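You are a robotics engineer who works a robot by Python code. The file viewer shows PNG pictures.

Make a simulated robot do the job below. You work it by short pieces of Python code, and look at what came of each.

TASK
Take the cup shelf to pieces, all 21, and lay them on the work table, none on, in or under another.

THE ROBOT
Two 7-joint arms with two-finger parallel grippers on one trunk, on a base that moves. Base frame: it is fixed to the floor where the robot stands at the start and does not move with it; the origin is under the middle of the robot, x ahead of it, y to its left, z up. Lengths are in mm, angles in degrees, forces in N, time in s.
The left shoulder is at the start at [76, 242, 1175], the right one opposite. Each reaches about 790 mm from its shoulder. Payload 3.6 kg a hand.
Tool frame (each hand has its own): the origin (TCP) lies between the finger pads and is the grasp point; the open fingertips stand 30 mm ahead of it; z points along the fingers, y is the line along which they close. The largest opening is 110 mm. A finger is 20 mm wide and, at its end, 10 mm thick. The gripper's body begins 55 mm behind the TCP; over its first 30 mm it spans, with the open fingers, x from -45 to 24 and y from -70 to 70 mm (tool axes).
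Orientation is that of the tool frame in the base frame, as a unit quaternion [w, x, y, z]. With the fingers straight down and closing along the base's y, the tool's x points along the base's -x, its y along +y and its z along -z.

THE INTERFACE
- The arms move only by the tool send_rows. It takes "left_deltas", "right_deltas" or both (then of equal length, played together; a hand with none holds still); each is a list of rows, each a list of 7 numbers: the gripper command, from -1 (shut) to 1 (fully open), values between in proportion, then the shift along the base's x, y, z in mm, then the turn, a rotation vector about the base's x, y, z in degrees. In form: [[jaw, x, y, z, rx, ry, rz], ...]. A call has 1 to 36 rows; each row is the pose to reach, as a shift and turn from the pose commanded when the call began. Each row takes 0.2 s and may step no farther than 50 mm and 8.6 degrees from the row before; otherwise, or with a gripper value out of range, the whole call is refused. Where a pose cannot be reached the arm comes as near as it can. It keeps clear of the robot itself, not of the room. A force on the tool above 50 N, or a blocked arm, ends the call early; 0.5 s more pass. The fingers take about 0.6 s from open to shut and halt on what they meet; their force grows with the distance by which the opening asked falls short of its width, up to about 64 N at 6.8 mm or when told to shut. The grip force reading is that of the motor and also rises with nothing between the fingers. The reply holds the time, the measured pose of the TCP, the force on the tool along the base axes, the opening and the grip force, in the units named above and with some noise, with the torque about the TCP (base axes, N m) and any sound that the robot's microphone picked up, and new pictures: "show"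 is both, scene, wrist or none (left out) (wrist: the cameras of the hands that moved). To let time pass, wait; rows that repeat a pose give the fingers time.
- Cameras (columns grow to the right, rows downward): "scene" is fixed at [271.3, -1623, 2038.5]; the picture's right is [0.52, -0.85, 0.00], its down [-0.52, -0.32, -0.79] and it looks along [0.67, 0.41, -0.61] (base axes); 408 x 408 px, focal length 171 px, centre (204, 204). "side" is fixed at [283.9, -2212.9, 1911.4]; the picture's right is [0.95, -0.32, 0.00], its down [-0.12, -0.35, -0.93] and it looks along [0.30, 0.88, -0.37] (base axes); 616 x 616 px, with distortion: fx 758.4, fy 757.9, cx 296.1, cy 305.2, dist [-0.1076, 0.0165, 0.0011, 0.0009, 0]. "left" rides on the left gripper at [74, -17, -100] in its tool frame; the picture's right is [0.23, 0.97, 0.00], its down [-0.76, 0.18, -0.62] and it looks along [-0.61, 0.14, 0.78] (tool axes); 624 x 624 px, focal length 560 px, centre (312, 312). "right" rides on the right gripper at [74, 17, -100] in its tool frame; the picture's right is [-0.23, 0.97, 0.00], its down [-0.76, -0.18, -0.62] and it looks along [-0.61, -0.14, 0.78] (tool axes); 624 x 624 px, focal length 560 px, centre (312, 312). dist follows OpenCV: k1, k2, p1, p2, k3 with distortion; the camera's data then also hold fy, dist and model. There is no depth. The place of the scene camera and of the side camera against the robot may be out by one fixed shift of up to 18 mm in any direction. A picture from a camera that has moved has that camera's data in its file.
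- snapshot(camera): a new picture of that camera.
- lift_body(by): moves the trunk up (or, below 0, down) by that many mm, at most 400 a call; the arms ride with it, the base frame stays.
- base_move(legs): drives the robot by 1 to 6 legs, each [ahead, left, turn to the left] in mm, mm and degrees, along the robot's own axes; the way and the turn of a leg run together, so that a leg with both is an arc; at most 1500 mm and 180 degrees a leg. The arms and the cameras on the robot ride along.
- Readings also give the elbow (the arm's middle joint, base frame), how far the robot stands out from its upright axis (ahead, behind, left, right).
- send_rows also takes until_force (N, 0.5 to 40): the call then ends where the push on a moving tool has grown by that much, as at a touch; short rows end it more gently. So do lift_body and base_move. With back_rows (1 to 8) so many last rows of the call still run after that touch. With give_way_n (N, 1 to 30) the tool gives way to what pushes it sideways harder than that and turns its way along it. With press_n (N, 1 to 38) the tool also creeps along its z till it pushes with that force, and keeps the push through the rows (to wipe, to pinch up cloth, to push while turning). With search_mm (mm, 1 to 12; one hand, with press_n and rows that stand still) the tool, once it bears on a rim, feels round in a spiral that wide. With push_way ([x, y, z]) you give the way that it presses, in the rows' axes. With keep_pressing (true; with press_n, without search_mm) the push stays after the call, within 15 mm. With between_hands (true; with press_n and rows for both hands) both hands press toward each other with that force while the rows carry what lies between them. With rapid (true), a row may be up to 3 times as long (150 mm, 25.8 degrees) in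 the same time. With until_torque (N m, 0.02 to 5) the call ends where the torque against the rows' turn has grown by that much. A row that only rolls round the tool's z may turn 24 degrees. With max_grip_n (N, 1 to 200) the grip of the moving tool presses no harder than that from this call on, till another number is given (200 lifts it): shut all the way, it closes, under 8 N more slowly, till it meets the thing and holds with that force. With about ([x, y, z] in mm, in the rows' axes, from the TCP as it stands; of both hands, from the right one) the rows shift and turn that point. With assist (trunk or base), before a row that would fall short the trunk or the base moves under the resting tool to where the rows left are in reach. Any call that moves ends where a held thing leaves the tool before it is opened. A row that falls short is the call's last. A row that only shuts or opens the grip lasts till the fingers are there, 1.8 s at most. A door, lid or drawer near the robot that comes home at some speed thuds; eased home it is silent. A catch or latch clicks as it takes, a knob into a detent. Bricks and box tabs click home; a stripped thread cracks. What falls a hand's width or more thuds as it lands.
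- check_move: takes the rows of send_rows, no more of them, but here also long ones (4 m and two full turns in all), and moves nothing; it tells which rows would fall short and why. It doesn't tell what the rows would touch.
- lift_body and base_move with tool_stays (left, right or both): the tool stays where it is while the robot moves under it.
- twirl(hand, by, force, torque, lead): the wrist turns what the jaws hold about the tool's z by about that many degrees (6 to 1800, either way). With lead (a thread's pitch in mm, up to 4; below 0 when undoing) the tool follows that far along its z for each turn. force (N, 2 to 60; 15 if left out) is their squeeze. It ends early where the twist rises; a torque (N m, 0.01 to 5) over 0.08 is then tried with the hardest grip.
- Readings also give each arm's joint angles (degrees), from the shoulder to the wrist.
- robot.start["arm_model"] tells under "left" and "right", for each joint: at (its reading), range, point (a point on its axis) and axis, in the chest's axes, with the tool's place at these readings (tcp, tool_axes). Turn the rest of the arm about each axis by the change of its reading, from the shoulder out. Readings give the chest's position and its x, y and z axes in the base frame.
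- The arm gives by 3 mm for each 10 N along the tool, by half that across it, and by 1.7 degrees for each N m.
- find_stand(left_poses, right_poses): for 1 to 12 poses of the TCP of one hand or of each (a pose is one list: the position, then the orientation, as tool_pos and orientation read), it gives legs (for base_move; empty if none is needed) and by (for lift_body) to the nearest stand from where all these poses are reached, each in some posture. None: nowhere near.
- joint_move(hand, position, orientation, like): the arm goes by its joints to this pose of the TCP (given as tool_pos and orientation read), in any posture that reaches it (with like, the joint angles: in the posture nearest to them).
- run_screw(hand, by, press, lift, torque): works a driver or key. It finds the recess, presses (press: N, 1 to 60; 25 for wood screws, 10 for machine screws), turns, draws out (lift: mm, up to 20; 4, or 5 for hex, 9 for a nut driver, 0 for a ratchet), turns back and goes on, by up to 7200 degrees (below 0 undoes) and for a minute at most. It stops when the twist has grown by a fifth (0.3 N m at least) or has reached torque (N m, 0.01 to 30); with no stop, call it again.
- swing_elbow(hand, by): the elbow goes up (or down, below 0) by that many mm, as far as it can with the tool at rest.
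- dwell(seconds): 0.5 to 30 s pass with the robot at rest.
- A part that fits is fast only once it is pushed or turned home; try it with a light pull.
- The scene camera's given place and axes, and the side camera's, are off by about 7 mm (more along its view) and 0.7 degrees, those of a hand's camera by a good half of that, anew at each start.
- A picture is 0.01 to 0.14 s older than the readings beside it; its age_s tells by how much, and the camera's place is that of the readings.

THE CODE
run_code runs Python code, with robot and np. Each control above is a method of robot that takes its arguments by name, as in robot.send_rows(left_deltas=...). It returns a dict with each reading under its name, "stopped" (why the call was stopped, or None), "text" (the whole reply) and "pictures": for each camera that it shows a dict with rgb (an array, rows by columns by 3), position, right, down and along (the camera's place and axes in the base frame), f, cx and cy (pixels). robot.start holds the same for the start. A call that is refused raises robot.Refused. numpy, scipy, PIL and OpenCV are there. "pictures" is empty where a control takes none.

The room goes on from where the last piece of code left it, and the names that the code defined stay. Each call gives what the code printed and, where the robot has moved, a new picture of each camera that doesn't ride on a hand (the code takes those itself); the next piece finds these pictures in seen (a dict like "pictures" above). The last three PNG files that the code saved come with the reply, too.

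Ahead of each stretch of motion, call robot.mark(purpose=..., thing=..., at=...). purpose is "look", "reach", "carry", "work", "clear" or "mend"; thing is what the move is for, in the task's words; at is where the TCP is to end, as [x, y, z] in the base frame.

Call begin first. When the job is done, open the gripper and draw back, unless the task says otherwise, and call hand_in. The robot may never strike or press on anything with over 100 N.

Request:
begin()

```text
The code runs in /workdir/runs/start0.
clock: 0.0
left_tool_pos: [484.7, 214.9, 1201.8]
left_orientation: [0.0, -0.001, 1.0, 0.001]
left_force: [-0.1, 0.9, -0.4]
left_torque: [0.02, -0.01, 0.01]
left_gripper_width: 110.1
left_grasp_force: 0.1
left_joint angles: [133.3, 39.5, -99.5, 90.8, 162.3, -128.0, 97.7]
left_elbow: [292.9, 416.1, 1316.9]
right_tool_pos: [472.3, -159.7, 1171.9]
right_orientation: [-0.001, 0.0, 1.0, 0.0]
right_force: [-0.3, 0.3, 0.1]
right_torque: [-0.02, 0.0, 0.0]
right_gripper_width: 110.1
right_grasp_force: 0.1
right_joint angles: [132.4, 34.4, -101.3, 95.8, -101.5, 117.5, -159.5]
right_elbow: [304.1, -395.6, 1318.5]
trunk travel left (down, up): [-291.0, 472.0]
robot x, y, heading: [1.8, 0.0, 0.2]
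stands out: [540.0, 283.0, 489.0, 464.0]
chest position: [55.2, 0.7, 1178.7]
chest axes: [[0.9878, 0.0, -0.1558], [0.0, 1.0, 0.0], [0.1558, 0.0, 0.9878]]
at 0 s; pictures: scene, side
```

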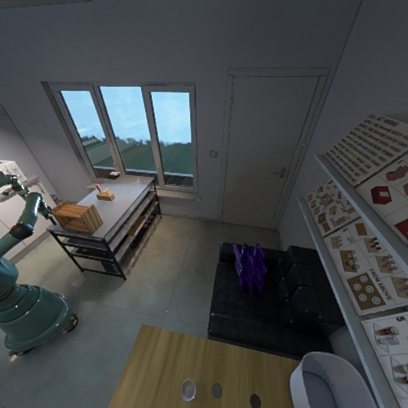

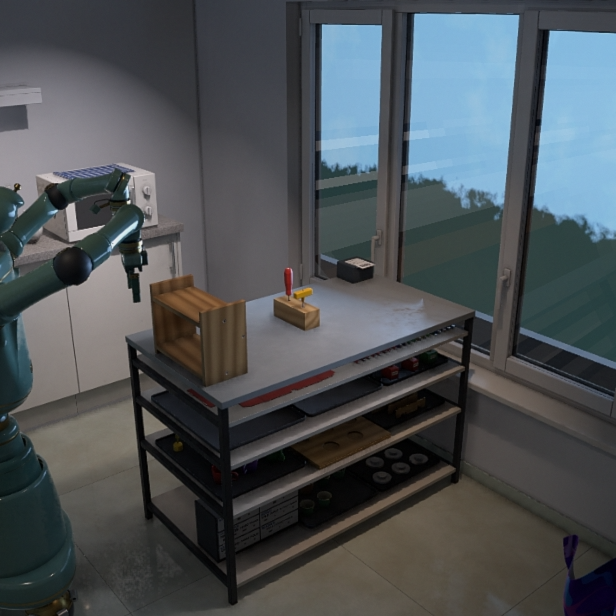

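```python
from PIL import Image
import json
print(robot.start.keys())
for k,v in robot.start.items():
    if k not in('pictures','text'): print(k, v)
def save(p,name,scale=1,crop=None):
    im=Image.fromarray(p['rgb'])
    if crop: im=im.crop(crop)
    if scale!=1: im=im.resize((int(im.width*scale),int(im.height*scale)),Image.LANCZOS)
    im.save(name)
r=robot.snapshot(camera='side'); print(r.keys()); ps=r['pictures']['side']; print({k:v for k,v in ps.items() if k!='rgb'})
save(ps,'a.png',4,(110,230,400,420))
r=robot.snapshot(camera='left'); pl=r['pictures']['left']; save(pl,'l.png',1.5)
r=robot.snapshot(camera='right'); pr=r['pictures']['right']; save(pr,'r.png',1.5)
print({k:v for k,v in pr.items() if k!='rgb'})
```

```text
dict_keys(['stopped', 'text', 'clock', 'left_tool_pos', 'left_orientation', 'left_force', 'left_torque', 'left_gripper_width', 'left_grasp_force', 'left_joint angles', 'left_elbow', 'right_tool_pos', 'right_orientation', 'right_force', 'right_torque', 'right_gripper_width', 'right_grasp_force', 'right_joint angles', 'right_elbow', 'trunk travel left (down, up)', 'robot x, y, heading', 'stands out', 'chest position', 'chest axes', 'pictures', 'arm_model'])
stopped None
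clock 0.0
left_tool_pos [484.7, 214.9, 1201.8]
left_orientation [0.0, -0.001, 1.0, 0.001]
left_force [-0.1, 0.9, -0.4]
left_torque [0.02, -0.01, 0.01]
left_gripper_width 110.1
left_grasp_force 0.1
left_joint angles [133.3, 39.5, -99.5, 90.8, 162.3, -128.0, 97.7]
left_elbow [292.9, 416.1, 1316.9]
right_tool_pos [472.3, -159.7, 1171.9]
right_orientation [-0.001, 0.0, 1.0, 0.0]
right_force [-0.3, 0.3, 0.1]
right_torque [-0.02, 0.0, 0.0]
right_gripper_width 110.1
right_grasp_force 0.1
right_joint angles [132.4, 34.4, -101.3, 95.8, -101.5, 117.5, -159.5]
right_elbow [304.1, -395.6, 1318.5]
trunk travel left (down, up) [-291.0, 472.0]
robot x, y, heading [1.8, 0.0, 0.2]
stands out [540.0, 283.0, 489.0, 464.0]
chest position [55.2, 0.7, 1178.7]
chest axes [[0.9878, 0.0, -0.1558], [0.0, 1.0, 0.0], [0.1558, 0.0, 0.9878]]
arm_model {'left': {'at': [133.26, 39.54, -99.49, 90.75, 162.34, -128.03, 97.69], 'range': [[-66.0, 170.0], [-23.0, 147.0], [-147.0, 147.0], [2.0, 144.0], [-164.0, 164.0], [-164.0, 164.0], [-172.0, 172.0]], 'point': [[19.3, 173.7, 0.2], [19.3, 241.7, 0.2], [71.8, 301.3, 49.7], [211.1, 418.1, 174.2], [279.5, 365.5, 217.7], [389.7, 214.9, 277.2], [398.3, 214.9, 222.8]], 'axis': [[0.0, -1.0, 0.0], [-0.6857, 0.0, 0.7279], [-0.5613, -0.6366, -0.5288], [0.5998, 0.1272, -0.7899], [-0.5627, 0.7689, -0.3035], [-0.9258, 0.115, 0.36], [-0.1562, 0.0002, 0.9877]], 'slides': [False, False, False, False, False, False, False], 'tcp': [419.4, 214.9, 89.5], 'tool_axes': [[-0.9877, -0.0011, -0.1562], [-0.001, 1.0, -0.0003], [0.1562, -0.0002, -0.9877]]}, 'right': {'at': [132.4, 34.43, -101.26, 95.8, -101.5, 117.52, -159.52], 'range': [[-66.0, 170.0], [-23.0, 147.0], [-147.0, 147.0], [2.0, 144.0], [-164.0, 164.0], [-164.0, 164.0], [-172.0, 172.0]], 'point': [[19.3, -173.7, 0.2], [19.3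, -241.7, 0.2], [76.3, -294.7, 52.3], [225.0, -394.5, 180.5], [288.2, -329.1, 213.2], [381.6, -160.3, 247.0], [390.1, -160.3, 192.7]], 'axis': [[0.0, -1.0, 0.0], [0.6747, 0.0, -0.7381], [0.6088, -0.5654, 0.5565], [-0.5802, 0.1611, 0.7984], [0.4767, 0.862, 0.1725], [-0.2217, 0.8112, -0.5411], [0.1553, 0.0001, -0.9879]], 'slides': [False, False, False, False, False, False, False], 'tcp': [411.1, -160.3, 59.3], 'tool_axes': [[-0.9879, -0.0002, -0.1554], [-0.0002, 1.0, 0.0], [0.1553, 0.0001, -0.9879]]}}
dict_keys(['stopped', 'text', 'taken', 'pictures'])
{'position': array([  283.9, -2212.9,  1911.4]), 'right': array([ 0.9482, -0.3177,  0.    ]), 'down': array([-0.1164, -0.3474, -0.9305]), 'along': array([ 0.2956,  0.8823, -0.3663]), 'f': 758.4, 'cx': 296.1, 'cy': 305.2, 'fy': 757.9, 'dist': array([-0.1076,  0.0165,  0.0011,  0.0009,  0.    ]), 'model': 'radial', 'age_s': 0.085}
{'position': array([ 401.2, -143.7, 1273.6]), 'right': array([ 0.2263,  0.9741, -0.0011]), 'down': array([ 0.7633, -0.1766,  0.6214]), 'along': array([ 0.6052, -0.1415, -0.7835]), 'f': 560.1, 'cx': 312.0, 'cy': 312.0, 'age_s': 0.105}
at 0 s; pictures: a.png, l.png, r.png
```

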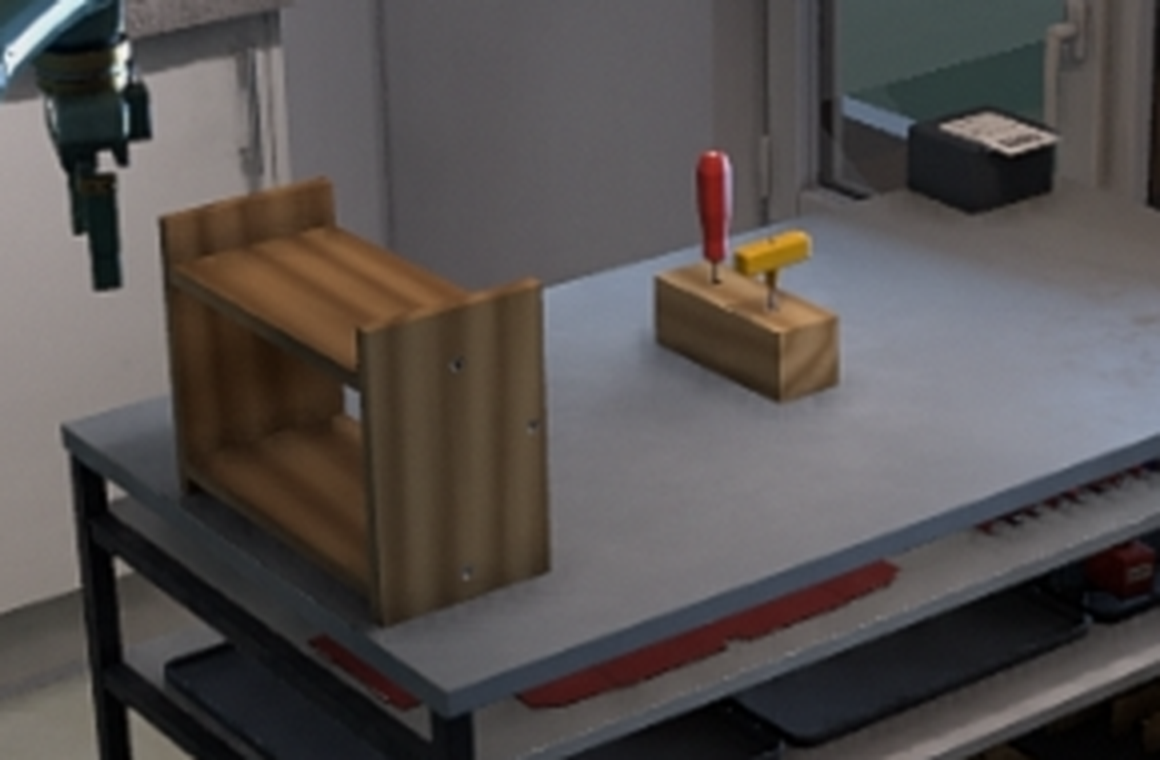

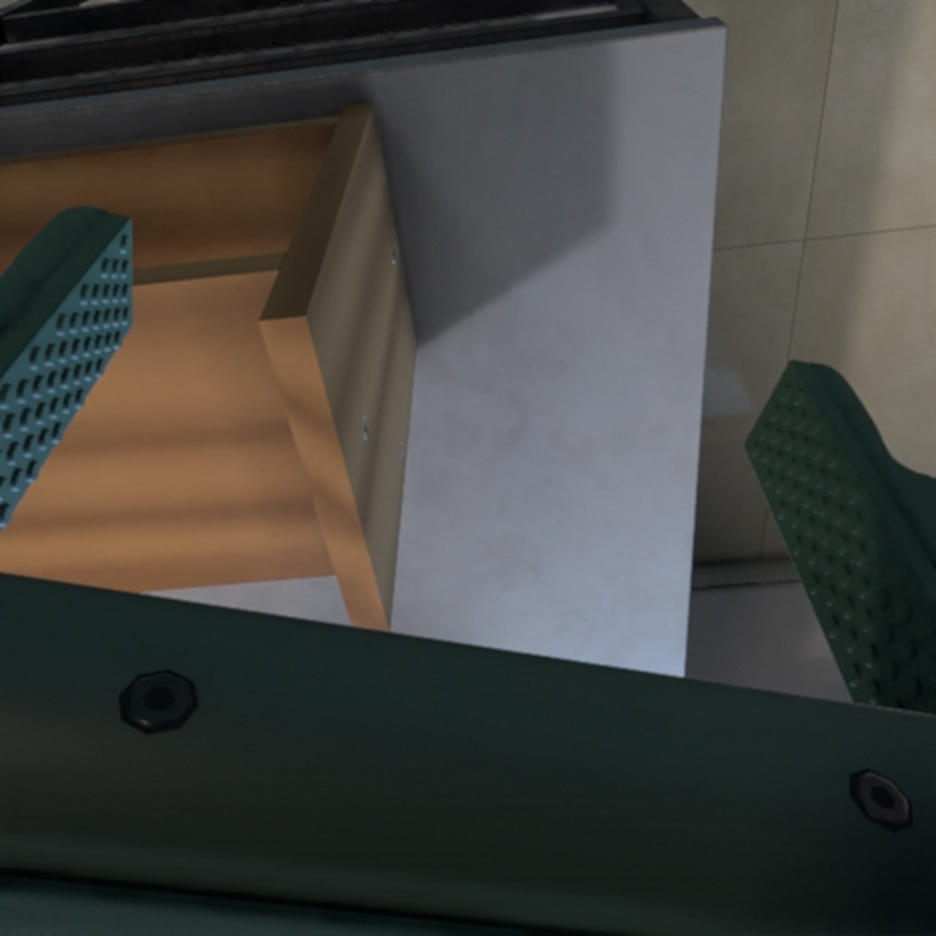

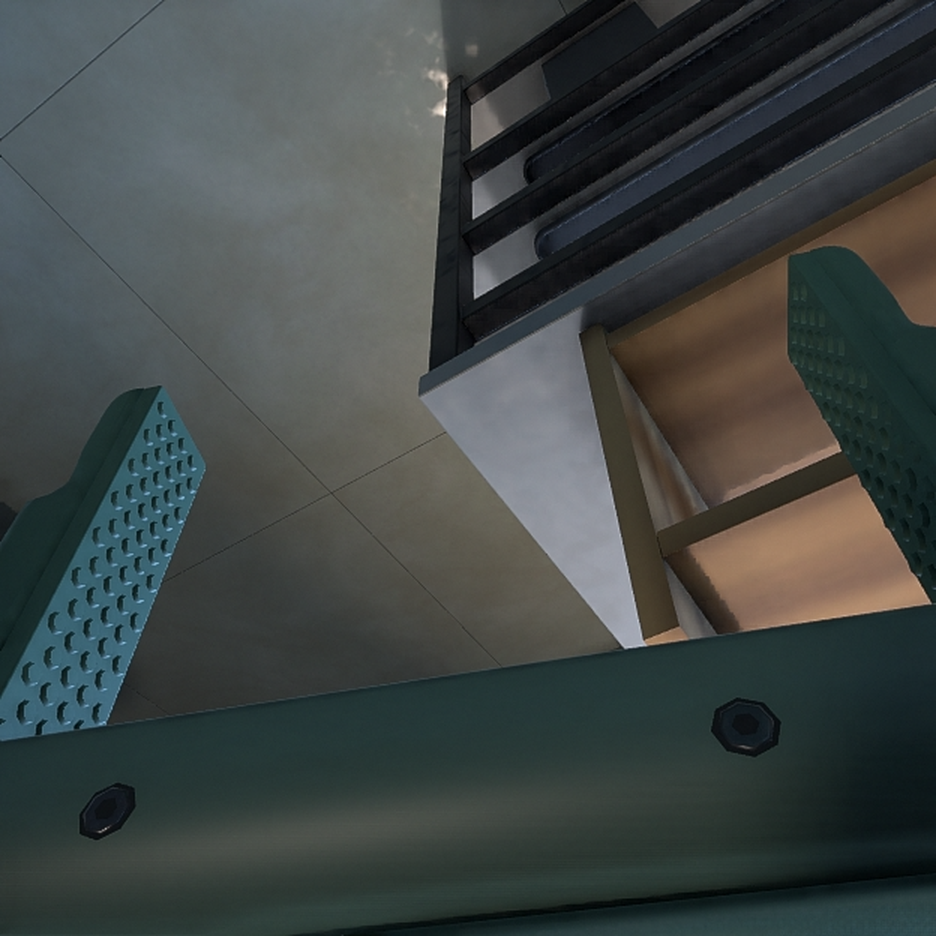

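```python
import cv2
from scipy.spatial.transform import Rotation as Rot
np.set_printoptions(precision=1,suppress=True,linewidth=160)
def ray(p,u,v):
    if 'dist' in p and p['dist'] is not None:
        K=np.array([[p['f'],0,p['cx']],[0,p['fy'],p['cy']],[0,0,1]])
        x,y=cv2.undistortPoints(np.array([[[u,v]]],float),K,np.array(p['dist']))[0,0]
    else:
        x=(u-p['cx'])/p['f']; y=(v-p['cy'])/p['f']
    d=np.array(p['along'])+x*np.array(p['right'])+y*np.array(p['down'])
    return np.array(p['position'],float),d/np.linalg.norm(d)
def proj(p,P):
    P=np.atleast_2d(np.array(P,float))-p['position']
    c=np.stack([P@p['right'],P@p['down'],P@p['along']],1)
    if 'dist' in p and p['dist'] is not None:
        K=np.array([[p['f'],0,p['cx']],[0,p['fy'],p['cy']],[0,0,1]])
        uv=cv2.projectPoints(c,np.zeros(3),np.zeros(3),K,np.array(p['dist']))[0][:,0]
    else:
        uv=np.stack([p['cx']+p['f']*c[:,0]/c[:,2],p['cy']+p['f']*c[:,1]/c[:,2]],1)
    return uv if len(uv)>1 else uv[0]
def onz(p,u,v,z):
    o,d=ray(p,u,v); return o+d*(z-o[2])/d[2]
def onplane(p,u,v,P0,n):
    o,d=ray(p,u,v); return o+d*((np.array(P0)-o)@n)/(d@n)
def tri(*obs):
    A=np.zeros((3,3));b=np.zeros(3);rs=[]
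    for p,u,v in obs:
        o,d=ray(p,u,v);M=np.eye(3)-np.outer(d,d);A+=M;b+=M@o;rs.append((o,M))
    X=np.linalg.solve(A,b)
    return X,np.array([np.linalg.norm(M@(X-o)) for o,M in rs])
def S(u,v): return (ps,110+u/4-0.5,230+v/4-0.5)
def L(u,v): return (pl,u/1.5-.5,v/1.5-.5)
def R(u,v): return (pr,u/1.5-.5,v/1.5-.5)
print('table NL',tri(S(63,428),L(725,27)))
print('table NR',tri(S(446,697),R(419,396)))
print('left panel top front outer',tri(S(160,216),L(306,316)))
print('right panel top front inner',tri(S(358,329),R(680,625)))
print('right panel top front outer',tri(S(368,333),R(645,640)))
print('right panel bot front outer',tri(S(385,625),R(581,334)))
print('left panel bot front inner',tri(S(189,494),L(345,108)))
# average several side snapshots
def avg(cam,n=8):
    ims=[];
    for i in range(n):
        p=robot.snapshot(camera=cam)['pictures'][cam]; ims.append(p['rgb'].astype(float))
    p=dict(p); p['rgb']=np.clip(np.mean(ims,0),0,255).astype(np.uint8); return p
ps=avg('side')
save(ps,'a.png',8,(140,260,260,395))
save(ps,'b.png',8,(260,250,390,340))
psc=avg('scene'); save(psc,'c.png',8,(35,165,175,285))
```

```text
table NL (array([481.5, 353.5, 804.9]), array([9.5, 9.5]))
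table NR (array([ 701.4, -246.7,  804.8]), array([5., 5.]))
left panel top front outer (array([ 562.9,  177.6, 1055.6]), array([10., 10.]))
right panel top front inner (array([ 674. , -118.9, 1054.4]), array([5.9, 5.9]))
right panel top front outer (array([ 678.6, -133.4, 1055.9]), array([6.2, 6.2]))
right panel bot front outer (array([ 677.7, -134. ,  811.9]), array([7.3, 7.3]))
left panel bot front inner (array([567.5, 162.4, 809.6]), array([9.5, 9.5]))
at 0 s; pictures: a.png, b.png, c.png
```

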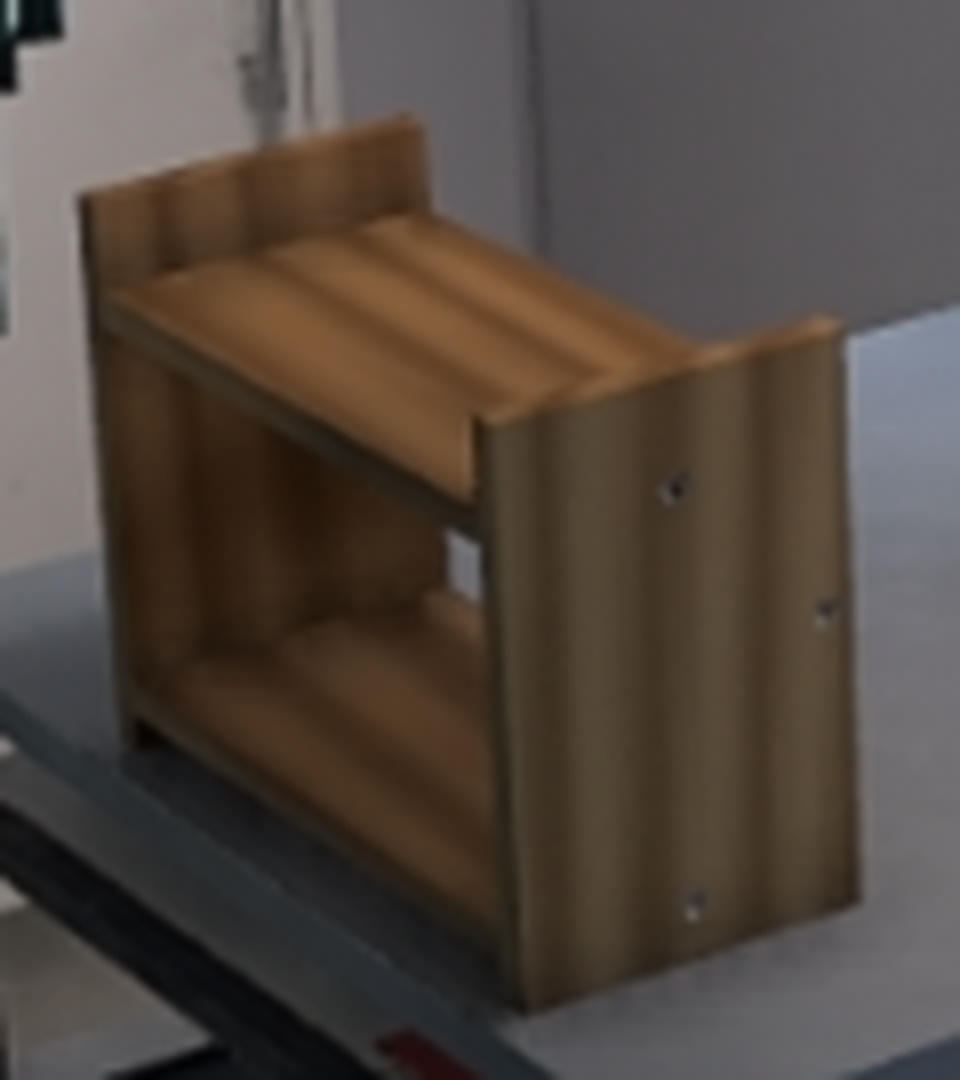

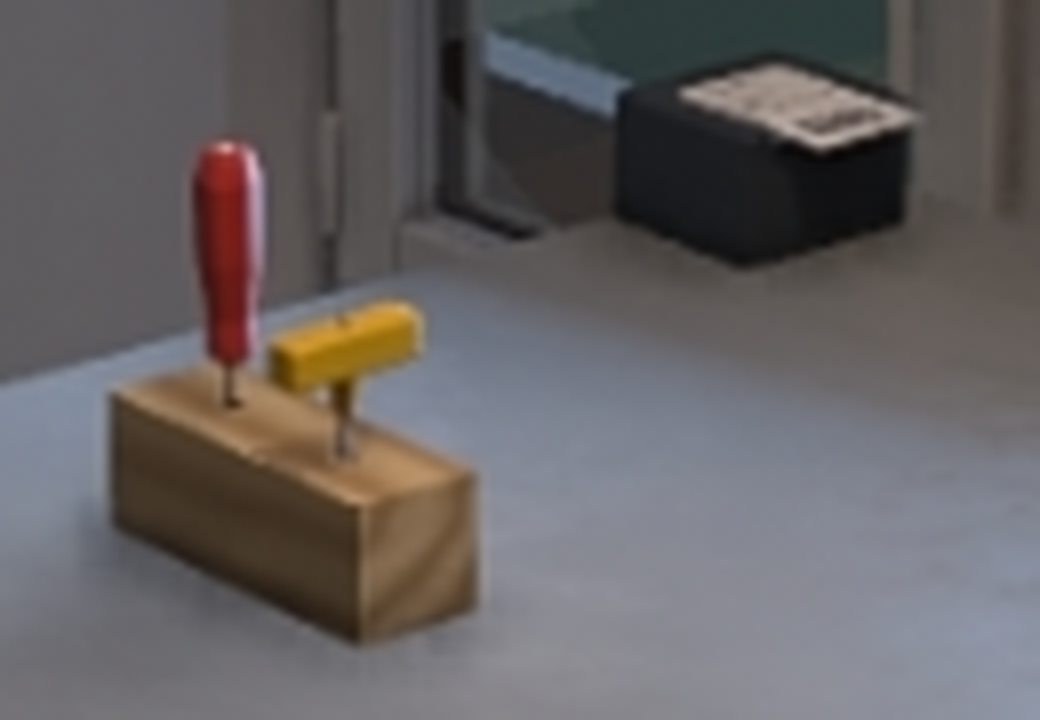

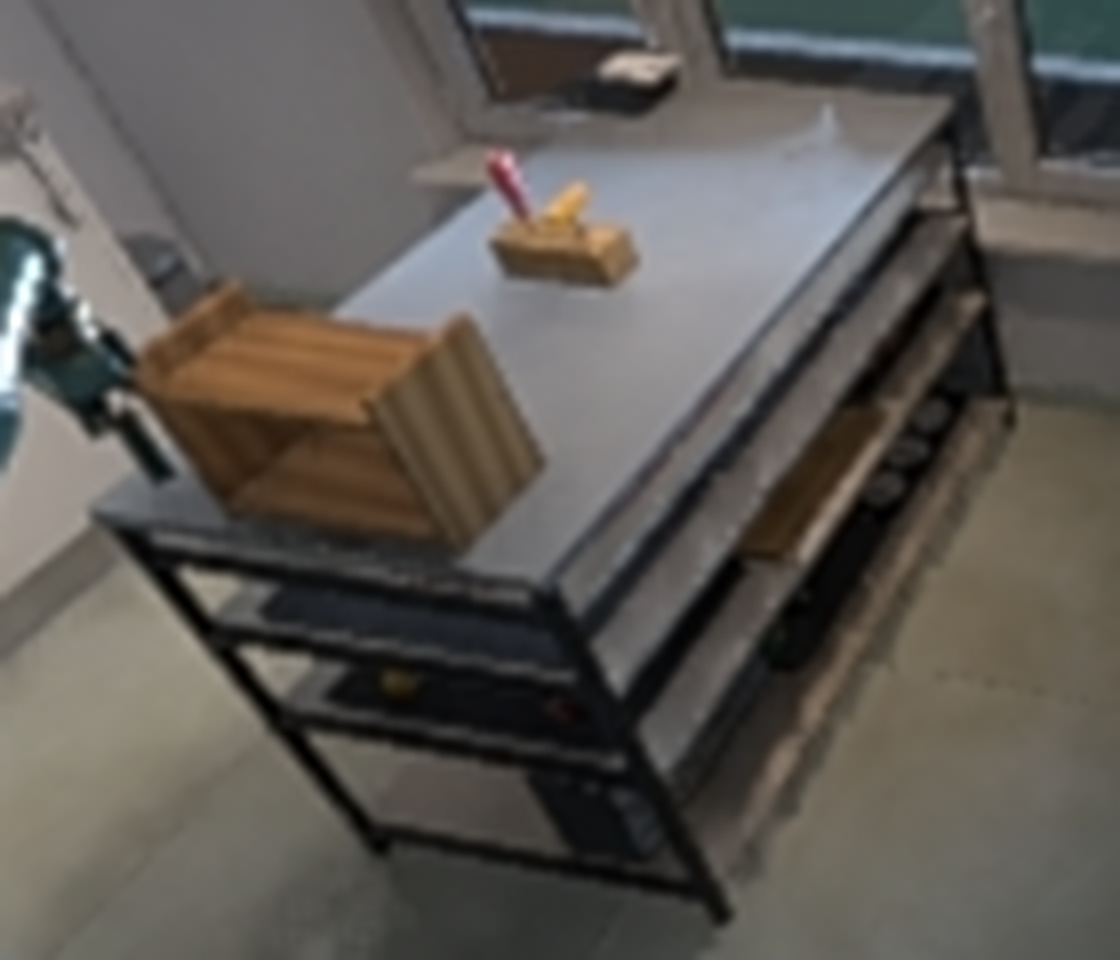

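```python
pl=avg('left',12); pr=avg('right',12)
save(pl,'a.png',6,(160,50,310,240))
save(pl,'b.png',6,(160,240,310,430))
save(pr,'c.png',4,(360,180,624,440))
```

```text
at 0 s; pictures: a.png, b.png, c.png
```

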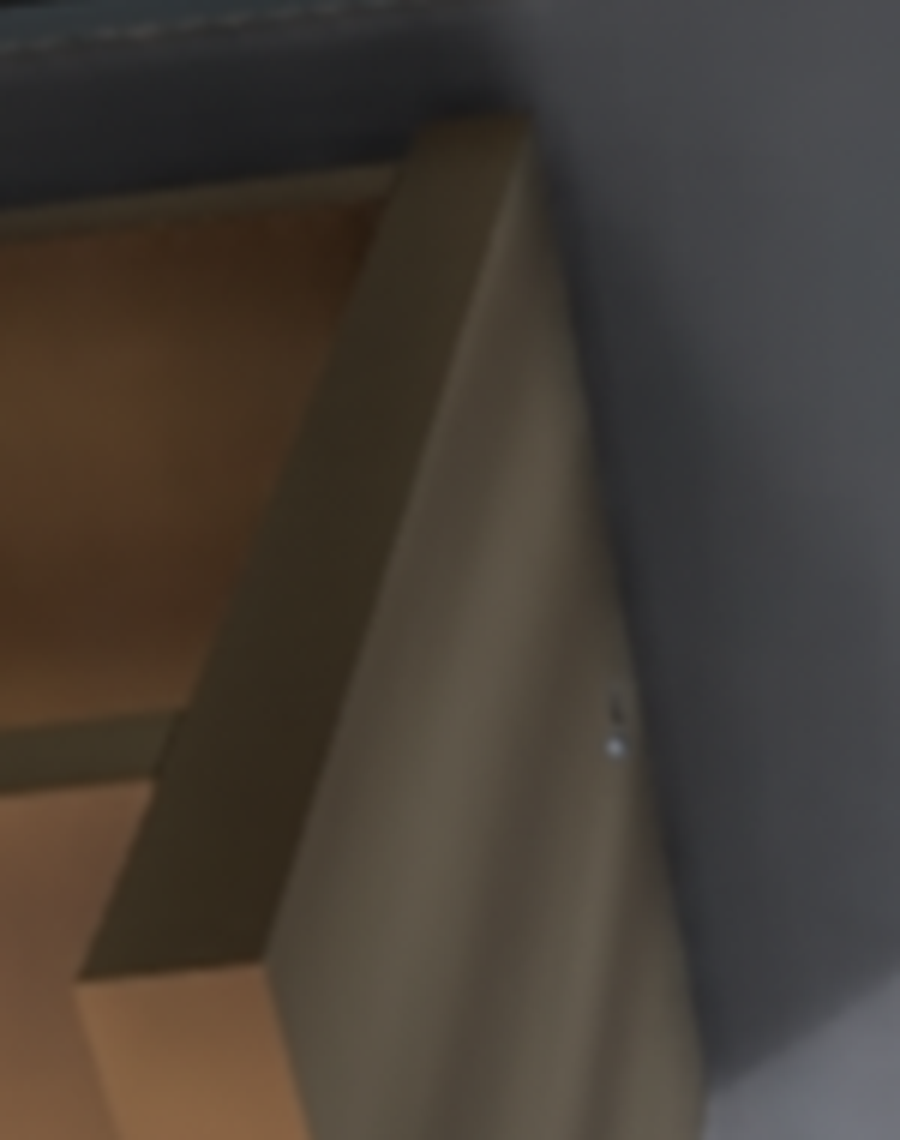

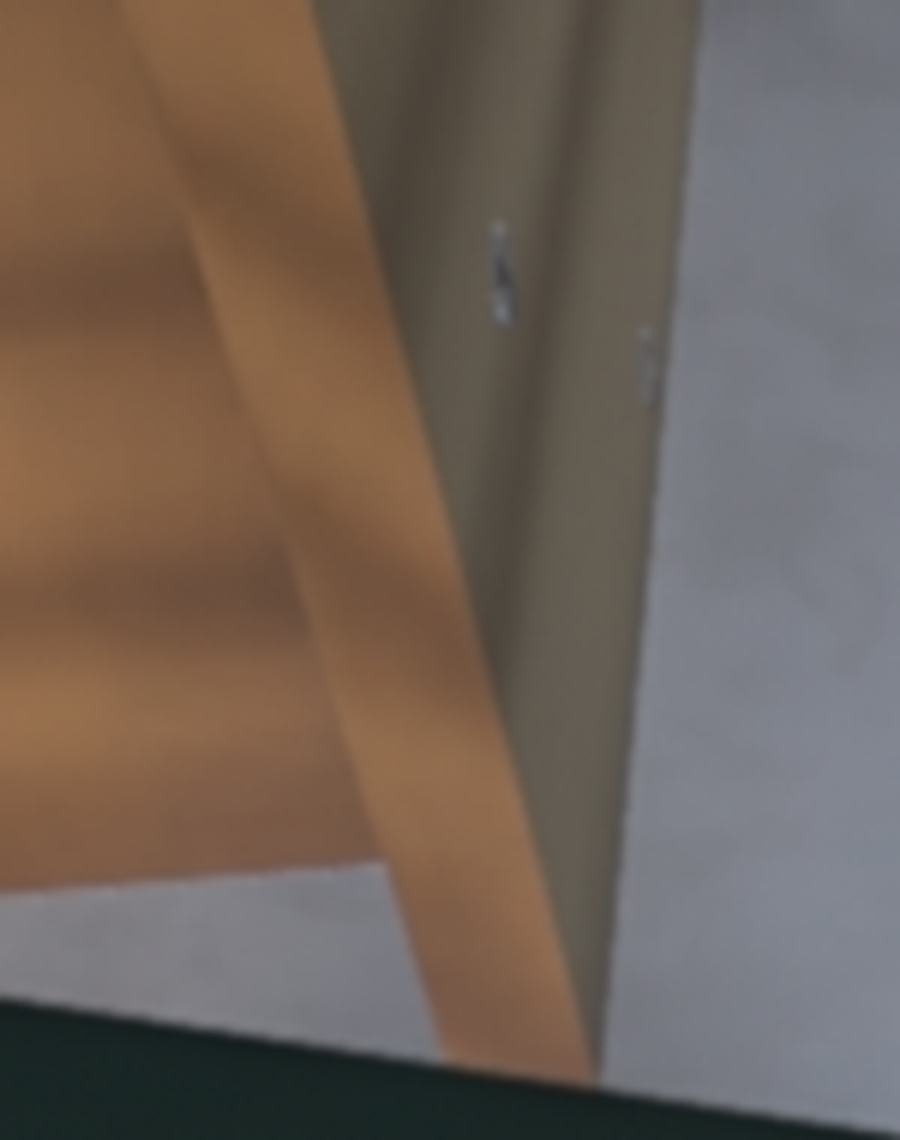

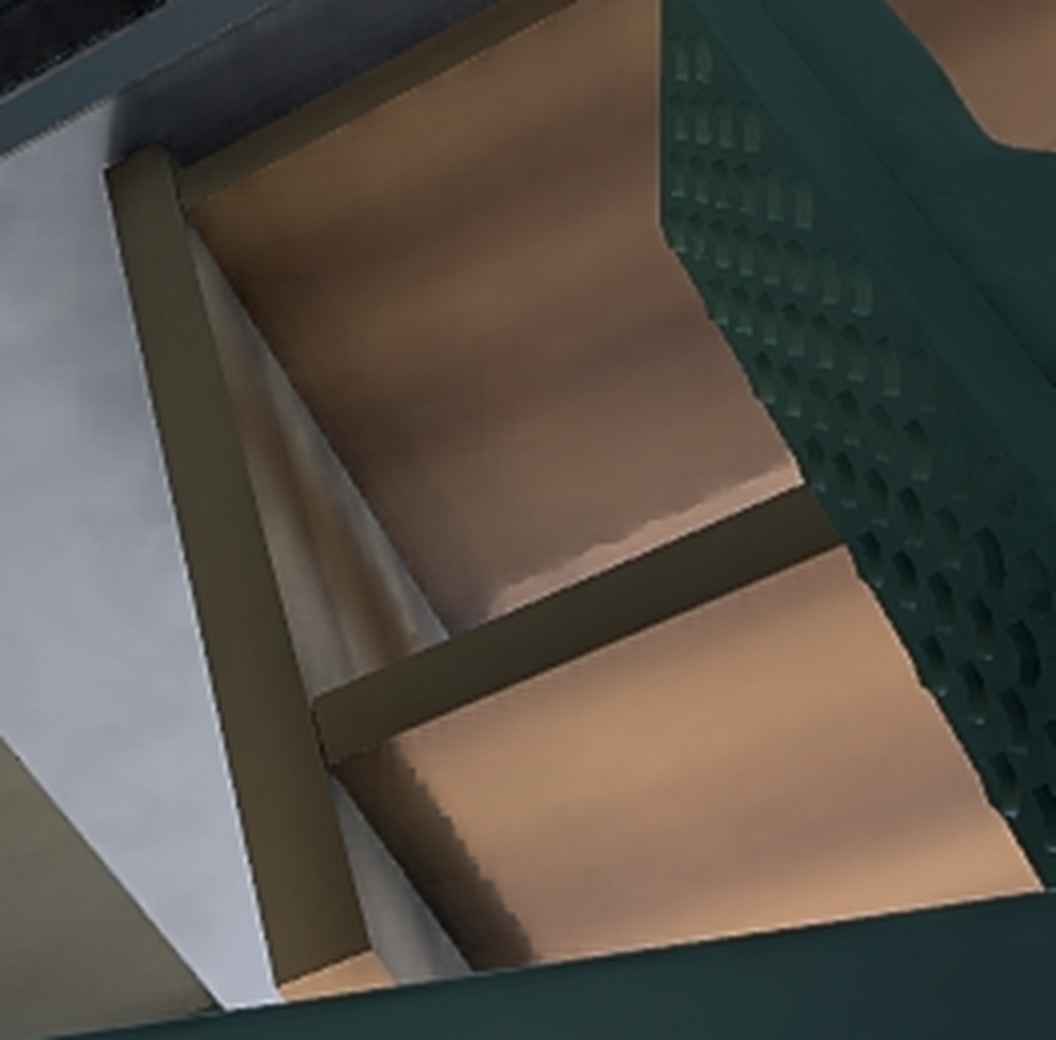

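```python
from scipy.optimize import least_squares
def corr(p,c):
    q=dict(p); Rm=Rot.from_rotvec(np.radians(c[3:6])).as_matrix()
    q['position']=np.array(p['position'])+c[:3]
    for k in('right','down','along'): q[k]=Rm@np.array(p[k])
    return q
def c_(x0,y0,s): return lambda u,v:(x0+u/s-.5,y0+v/s-.5)
A=c_(140,260,8); La=c_(160,50,6); Lb=c_(160,240,6); Rc=c_(360,180,4); S4=c_(110,230,4); F=c_(0,0,1.5); C8=c_(35,165,8)
names=['x0','y0','z0','th','W','D','H','t','zt','zb','s1u','s1w','s2u','s2w','s3u','s3w','tu','tv','tW','tL','tth','ins']
p0=dict(x0=678,y0=-134,z0=808,th=20,W=332,D=160,H=245,t=16,zt=200,zb=35,s1u=80,s1w=192,s2u=80,s2w=27,s3u=150,s3w=130,tu=-17,tv=-114,tW=640,tL=1100,tth=0,ins=0)
obs=[
('s',lambda m:(0,m['W'],m['H']),A(80,196)),
('s',lambda m:(m['D'],m['W']-m['t'],m['H']),A(423,122)),
('s',lambda m:(0,0,m['H']),A(490,428)),
('s',lambda m:(m['D'],0,m['H']),A(845,326)),
('s',lambda m:(0,0,0),A(528,1015)),
('s',lambda m:(m['D'],0,0),A(862,900)),
('s',lambda m:(0,m['W']-m['t'],0),A(136,751)),
('s',lambda m:(m['s1u'],0,m['s1w']),A(674,489)),
('s',lambda m:(m['s2u'],0,m['s2w']),A(696,903)),
('s',lambda m:(m['s3u'],0,m['s3w']),A(826,612)),
('s',lambda m:(m['D'],m['W']-m['t'],m['zt']),A(430,212)),
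('l',lambda m:(0,m['W'],m['H']),La(263,962)),
('l',lambda m:(0,m['W']-m['t'],m['H']),La(77,981)),
('l',lambda m:(0,m['W'],0),La(533,113)),
('l',lambda m:(0,m['W']-m['t'],0),La(420,124)),
('l',lambda m:(m['D'],m['W'],0),La(705,1090)),
('l',lambda m:(m['s2u'],m['W'],m['s2w']),La(616,727)),
('l',lambda m:(m['s1u'],m['W'],m['s1w']),Lb(502,274)),
('l',lambda m:(m['s3u'],m['W'],m['s3w']),Lb(648,366)),
('r',lambda m:(0,0,0),Rc(105,171)),
('r',lambda m:(0,m['t'],0),Rc(163,143)),
('r',lambda m:(0,0,m['H']),Rc(279,988)),
('r',lambda m:(0,m['t'],m['H']),Rc(371,949)),
('r',lambda m:(m['ins'],m['t'],m['zt']),Rc(331,766)),
('r',lambda m:(m['ins'],m['t'],m['zt']-m['t']),Rc(313,700)),
('r',lambda m:(m['ins'],m['t'],m['zb']),Rc(187,210)),
('r',lambda m:(m['ins'],m['t'],m['zb']-m['t']),Rc(177,175)),
]
def tb(m,a,b):
    c,s=np.cos(np.radians(m['tth'])),np.sin(np.radians(m['tth']))
    return (m['tu']+c*a-s*b,m['tv']+s*a+c*b,0)
obs+=[
('l',lambda m:tb(m,0,m['tW']),F(725,27)),
('r',lambda m:tb(m,0,0),F(419,396)),
('s',lambda m:tb(m,0,m['tW']),S4(63,428)),
('s',lambda m:tb(m,0,0),S4(446,697)),
('s',lambda m:tb(m,m['tL'],0),(475.5,312.5)),
('c',lambda m:tb(m,m['tL'],0),C8(955,97)),
('c',lambda m:tb(m,0,0),C8(537,587)),
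('c',lambda m:tb(m,0,m['tW']),C8(90,512)),
('c',lambda m:(0,0,0),C8(452,550)),
('c',lambda m:(m['D'],0,0),C8(545,463)),
('c',lambda m:(m['D'],0,m['H']),C8(469,314)),
]
def W_(m,P):
    c,s=np.cos(np.radians(m['th'])),np.sin(np.radians(m['th']))
    return np.array([m['x0']+c*P[0]-s*P[1],m['y0']+s*P[0]+c*P[1],m['z0']+P[2]])
def unpack(x):
    m=dict(zip(names,x)); n=len(names)
    return m,{k:corr(p,x[n+6*i:n+6*i+6]) for i,(k,p) in enumerate([('s',ps),('l',pl),('r',pr),('c',psc)])}
def res(x):
    m,cams=unpack(x); n=len(names); r=[]
    for k,f,uv in obs: r+=list((proj(cams[k],W_(m,f(m)))-uv)/0.5)
    r+=list(x[n:n+6]/[12,12,12,.5,.5,.5])+list(x[n+6:n+18]/([2.5]*3+[.3]*3+[2.5]*3+[.3]*3))+list(x[n+18:]/[12,12,12,.5,.5,.5])
    return np.array(r)
sol=least_squares(res,np.r_[[p0[k] for k in names],np.zeros(24)],loss='soft_l1')
m0,cams0=unpack(sol.x); print({k:round(v,1) for k,v in m0.items()}); print(sol.x[len(names):].reshape(4,6)); print(res(sol.x)[:2*len(obs)].reshape(-1,2).T)
for a,b in [(0,0),(0,m0['tW']),(m0['tL'],0),(m0['tL'],m0['tW'])]: print(W_(m0,tb(m0,a,b)))
B=c_(260,250,8); cs=cams0['s']; z0=m0['z0']
for n,uv in dict(b1=B(113,528),b2=B(360,647),b3=B(478,606),box1=B(617,215),box2=B(745,268),box3=B(908,218)).items(): print(n,onz(cs,*uv,z0))
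```

```text
{'x0': np.float64(668.3), 'y0': np.float64(-133.7), 'z0': np.float64(803.0), 'th': np.float64(20.0), 'W': np.float64(330.2), 'D': np.float64(158.8), 'H': np.float64(249.3), 't': np.float64(15.6), 'zt': np.float64(208.0), 'zb': np.float64(28.5), 's1u': np.float64(79.1), 's1w': np.float64(203.9), 's2u': np.float64(80.5), 's2w': np.float64(26.8), 's3u': np.float64(146.1), 's3w': np.float64(133.1), 'tu': np.float64(-17.5), 'tv': np.float64(-112.5), 'tW': np.float64(636.6), 'tL': np.float64(1170.5), 'tth': np.float64(-0.2), 'ins': np.float64(2.8)}
[[  1.6  -0.4 -14.5   0.1   0.1   0.3]
 [  2.8  -0.6  -0.6   0.    0.    0. ]
 [ -3.9   0.9   1.    0.1   0.3   0. ]
 [  4.   -6.7   1.    0.1   0.4  -0.3]]
[[-0.8  0.7  1.1 -0.1 -0.4 -0.   0.2  0.6  0.2  0.1  0.2 -0.2  0.3 -0.8  0.4  0.8  0.2 -0.1 -0.4  0.4  0.7 -0.9  1.  -0.3  0.3 -0.6 -0.  -0.1 -0.4 -0.4 -1.5
  -0.2  0.1 -0.4 -1.6  2.4  0.6 -0. ]
 [-0.7  0.5 -0.4  1.2  1.5  2.   0.3 -0.3 -0.3  0.4  0.7 -0.1  0.3 -0.6  0.3 -0.1 -0.1 -0.1  0.1  0.3 -1.7 -0.3  0.2 -0.2  0.4 -0.1  0.3  0.2  0.2 -2.3 -2.4
  -1.5  0.4 -1.2 -1.3  1.9  0.7 -0.2]]
[ 690.3 -245.4  803. ]
[474.6 353.6 803. ]
[1791.5  151.4  803. ]
[1575.8  750.3  803. ]
b1 [1038.7  364.8  803. ]
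b2 [1104.3  191.   803. ]
b3 [1171.5  219.1  803. ]
box1 [1430.1  712.1  803. ]
box2 [1464.  610.  803.]
box3 [1579.2  656.8  803. ]
at 0 s; pictures: none, as the robot has not moved
```

```python
TH0=np.radians(m0['th']+m0['tth']); TO=W_(m0,tb(m0,0,0)); ZT=TO[2]
Uax=np.array([np.cos(TH0),np.sin(TH0),0]); Vax=np.array([-np.sin(TH0),np.cos(TH0),0]); Zax=np.array([0,0,1.])
RT=np.stack([Uax,Vax,Zax],1)
def T2B(p): return TO+RT@np.array(p,float)
def B2T(p): return RT.T@(np.array(p,float)-TO)
def gam(p,g=0.6):
    q=dict(p); q['rgb']=(255*(p['rgb']/255.)**g).astype(np.uint8); return q
save(gam(ps),'a.png',2); save(gam(psc),'b.png',3)
# floor plan from both cameras
def plan(p,z,u0=-1500,u1=2000,v0=-2000,v1=2200,s=4):
    us=np.arange(u0,u1,s); vs=np.arange(v1,v0,-s); UU,VV=np.meshgrid(us,vs)
    P=TO+UU.reshape(-1,1)*Uax+VV.reshape(-1,1)*Vax; P[:,2]=z
    uv=proj(p,P).astype(np.float32); dep=(P-p['position'])@p['along']
    c=np.abs((P-p['position'])@p['right'])/np.maximum(dep,1e-3)
    uv[(dep<100)|(c>1.5)]=-1
    im=cv2.remap(gam(p)['rgb'],uv[:,0].reshape(UU.shape),uv[:,1].reshape(UU.shape),cv2.INTER_LINEAR)
    for u in range(u0,u1,500): cv2.line(im,(int((u-u0)/s),0),(int((u-u0)/s),im.shape[0]),(255,255,0),1); cv2.putText(im,str(u),(int((u-u0)/s)+2,12),0,.4,(255,255,0))
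    for v in range(v0,v1,500): cv2.line(im,(0,int((v1-v)/s)),(im.shape[1],int((v1-v)/s)),(255,255,0),1); cv2.putText(im,str(v),(2,int((v1-v)/s)-2),0,.4,(255,255,0))
    return im
Image.fromarray(np.hstack([plan(cams0['s'],0),plan(cams0['c'],0)])).save('c.png')
print(B2T([0,0,0]))
```

```text
[-566.3  464.8 -803. ]
at 0 s; pictures: a.png, b.png, c.png
```

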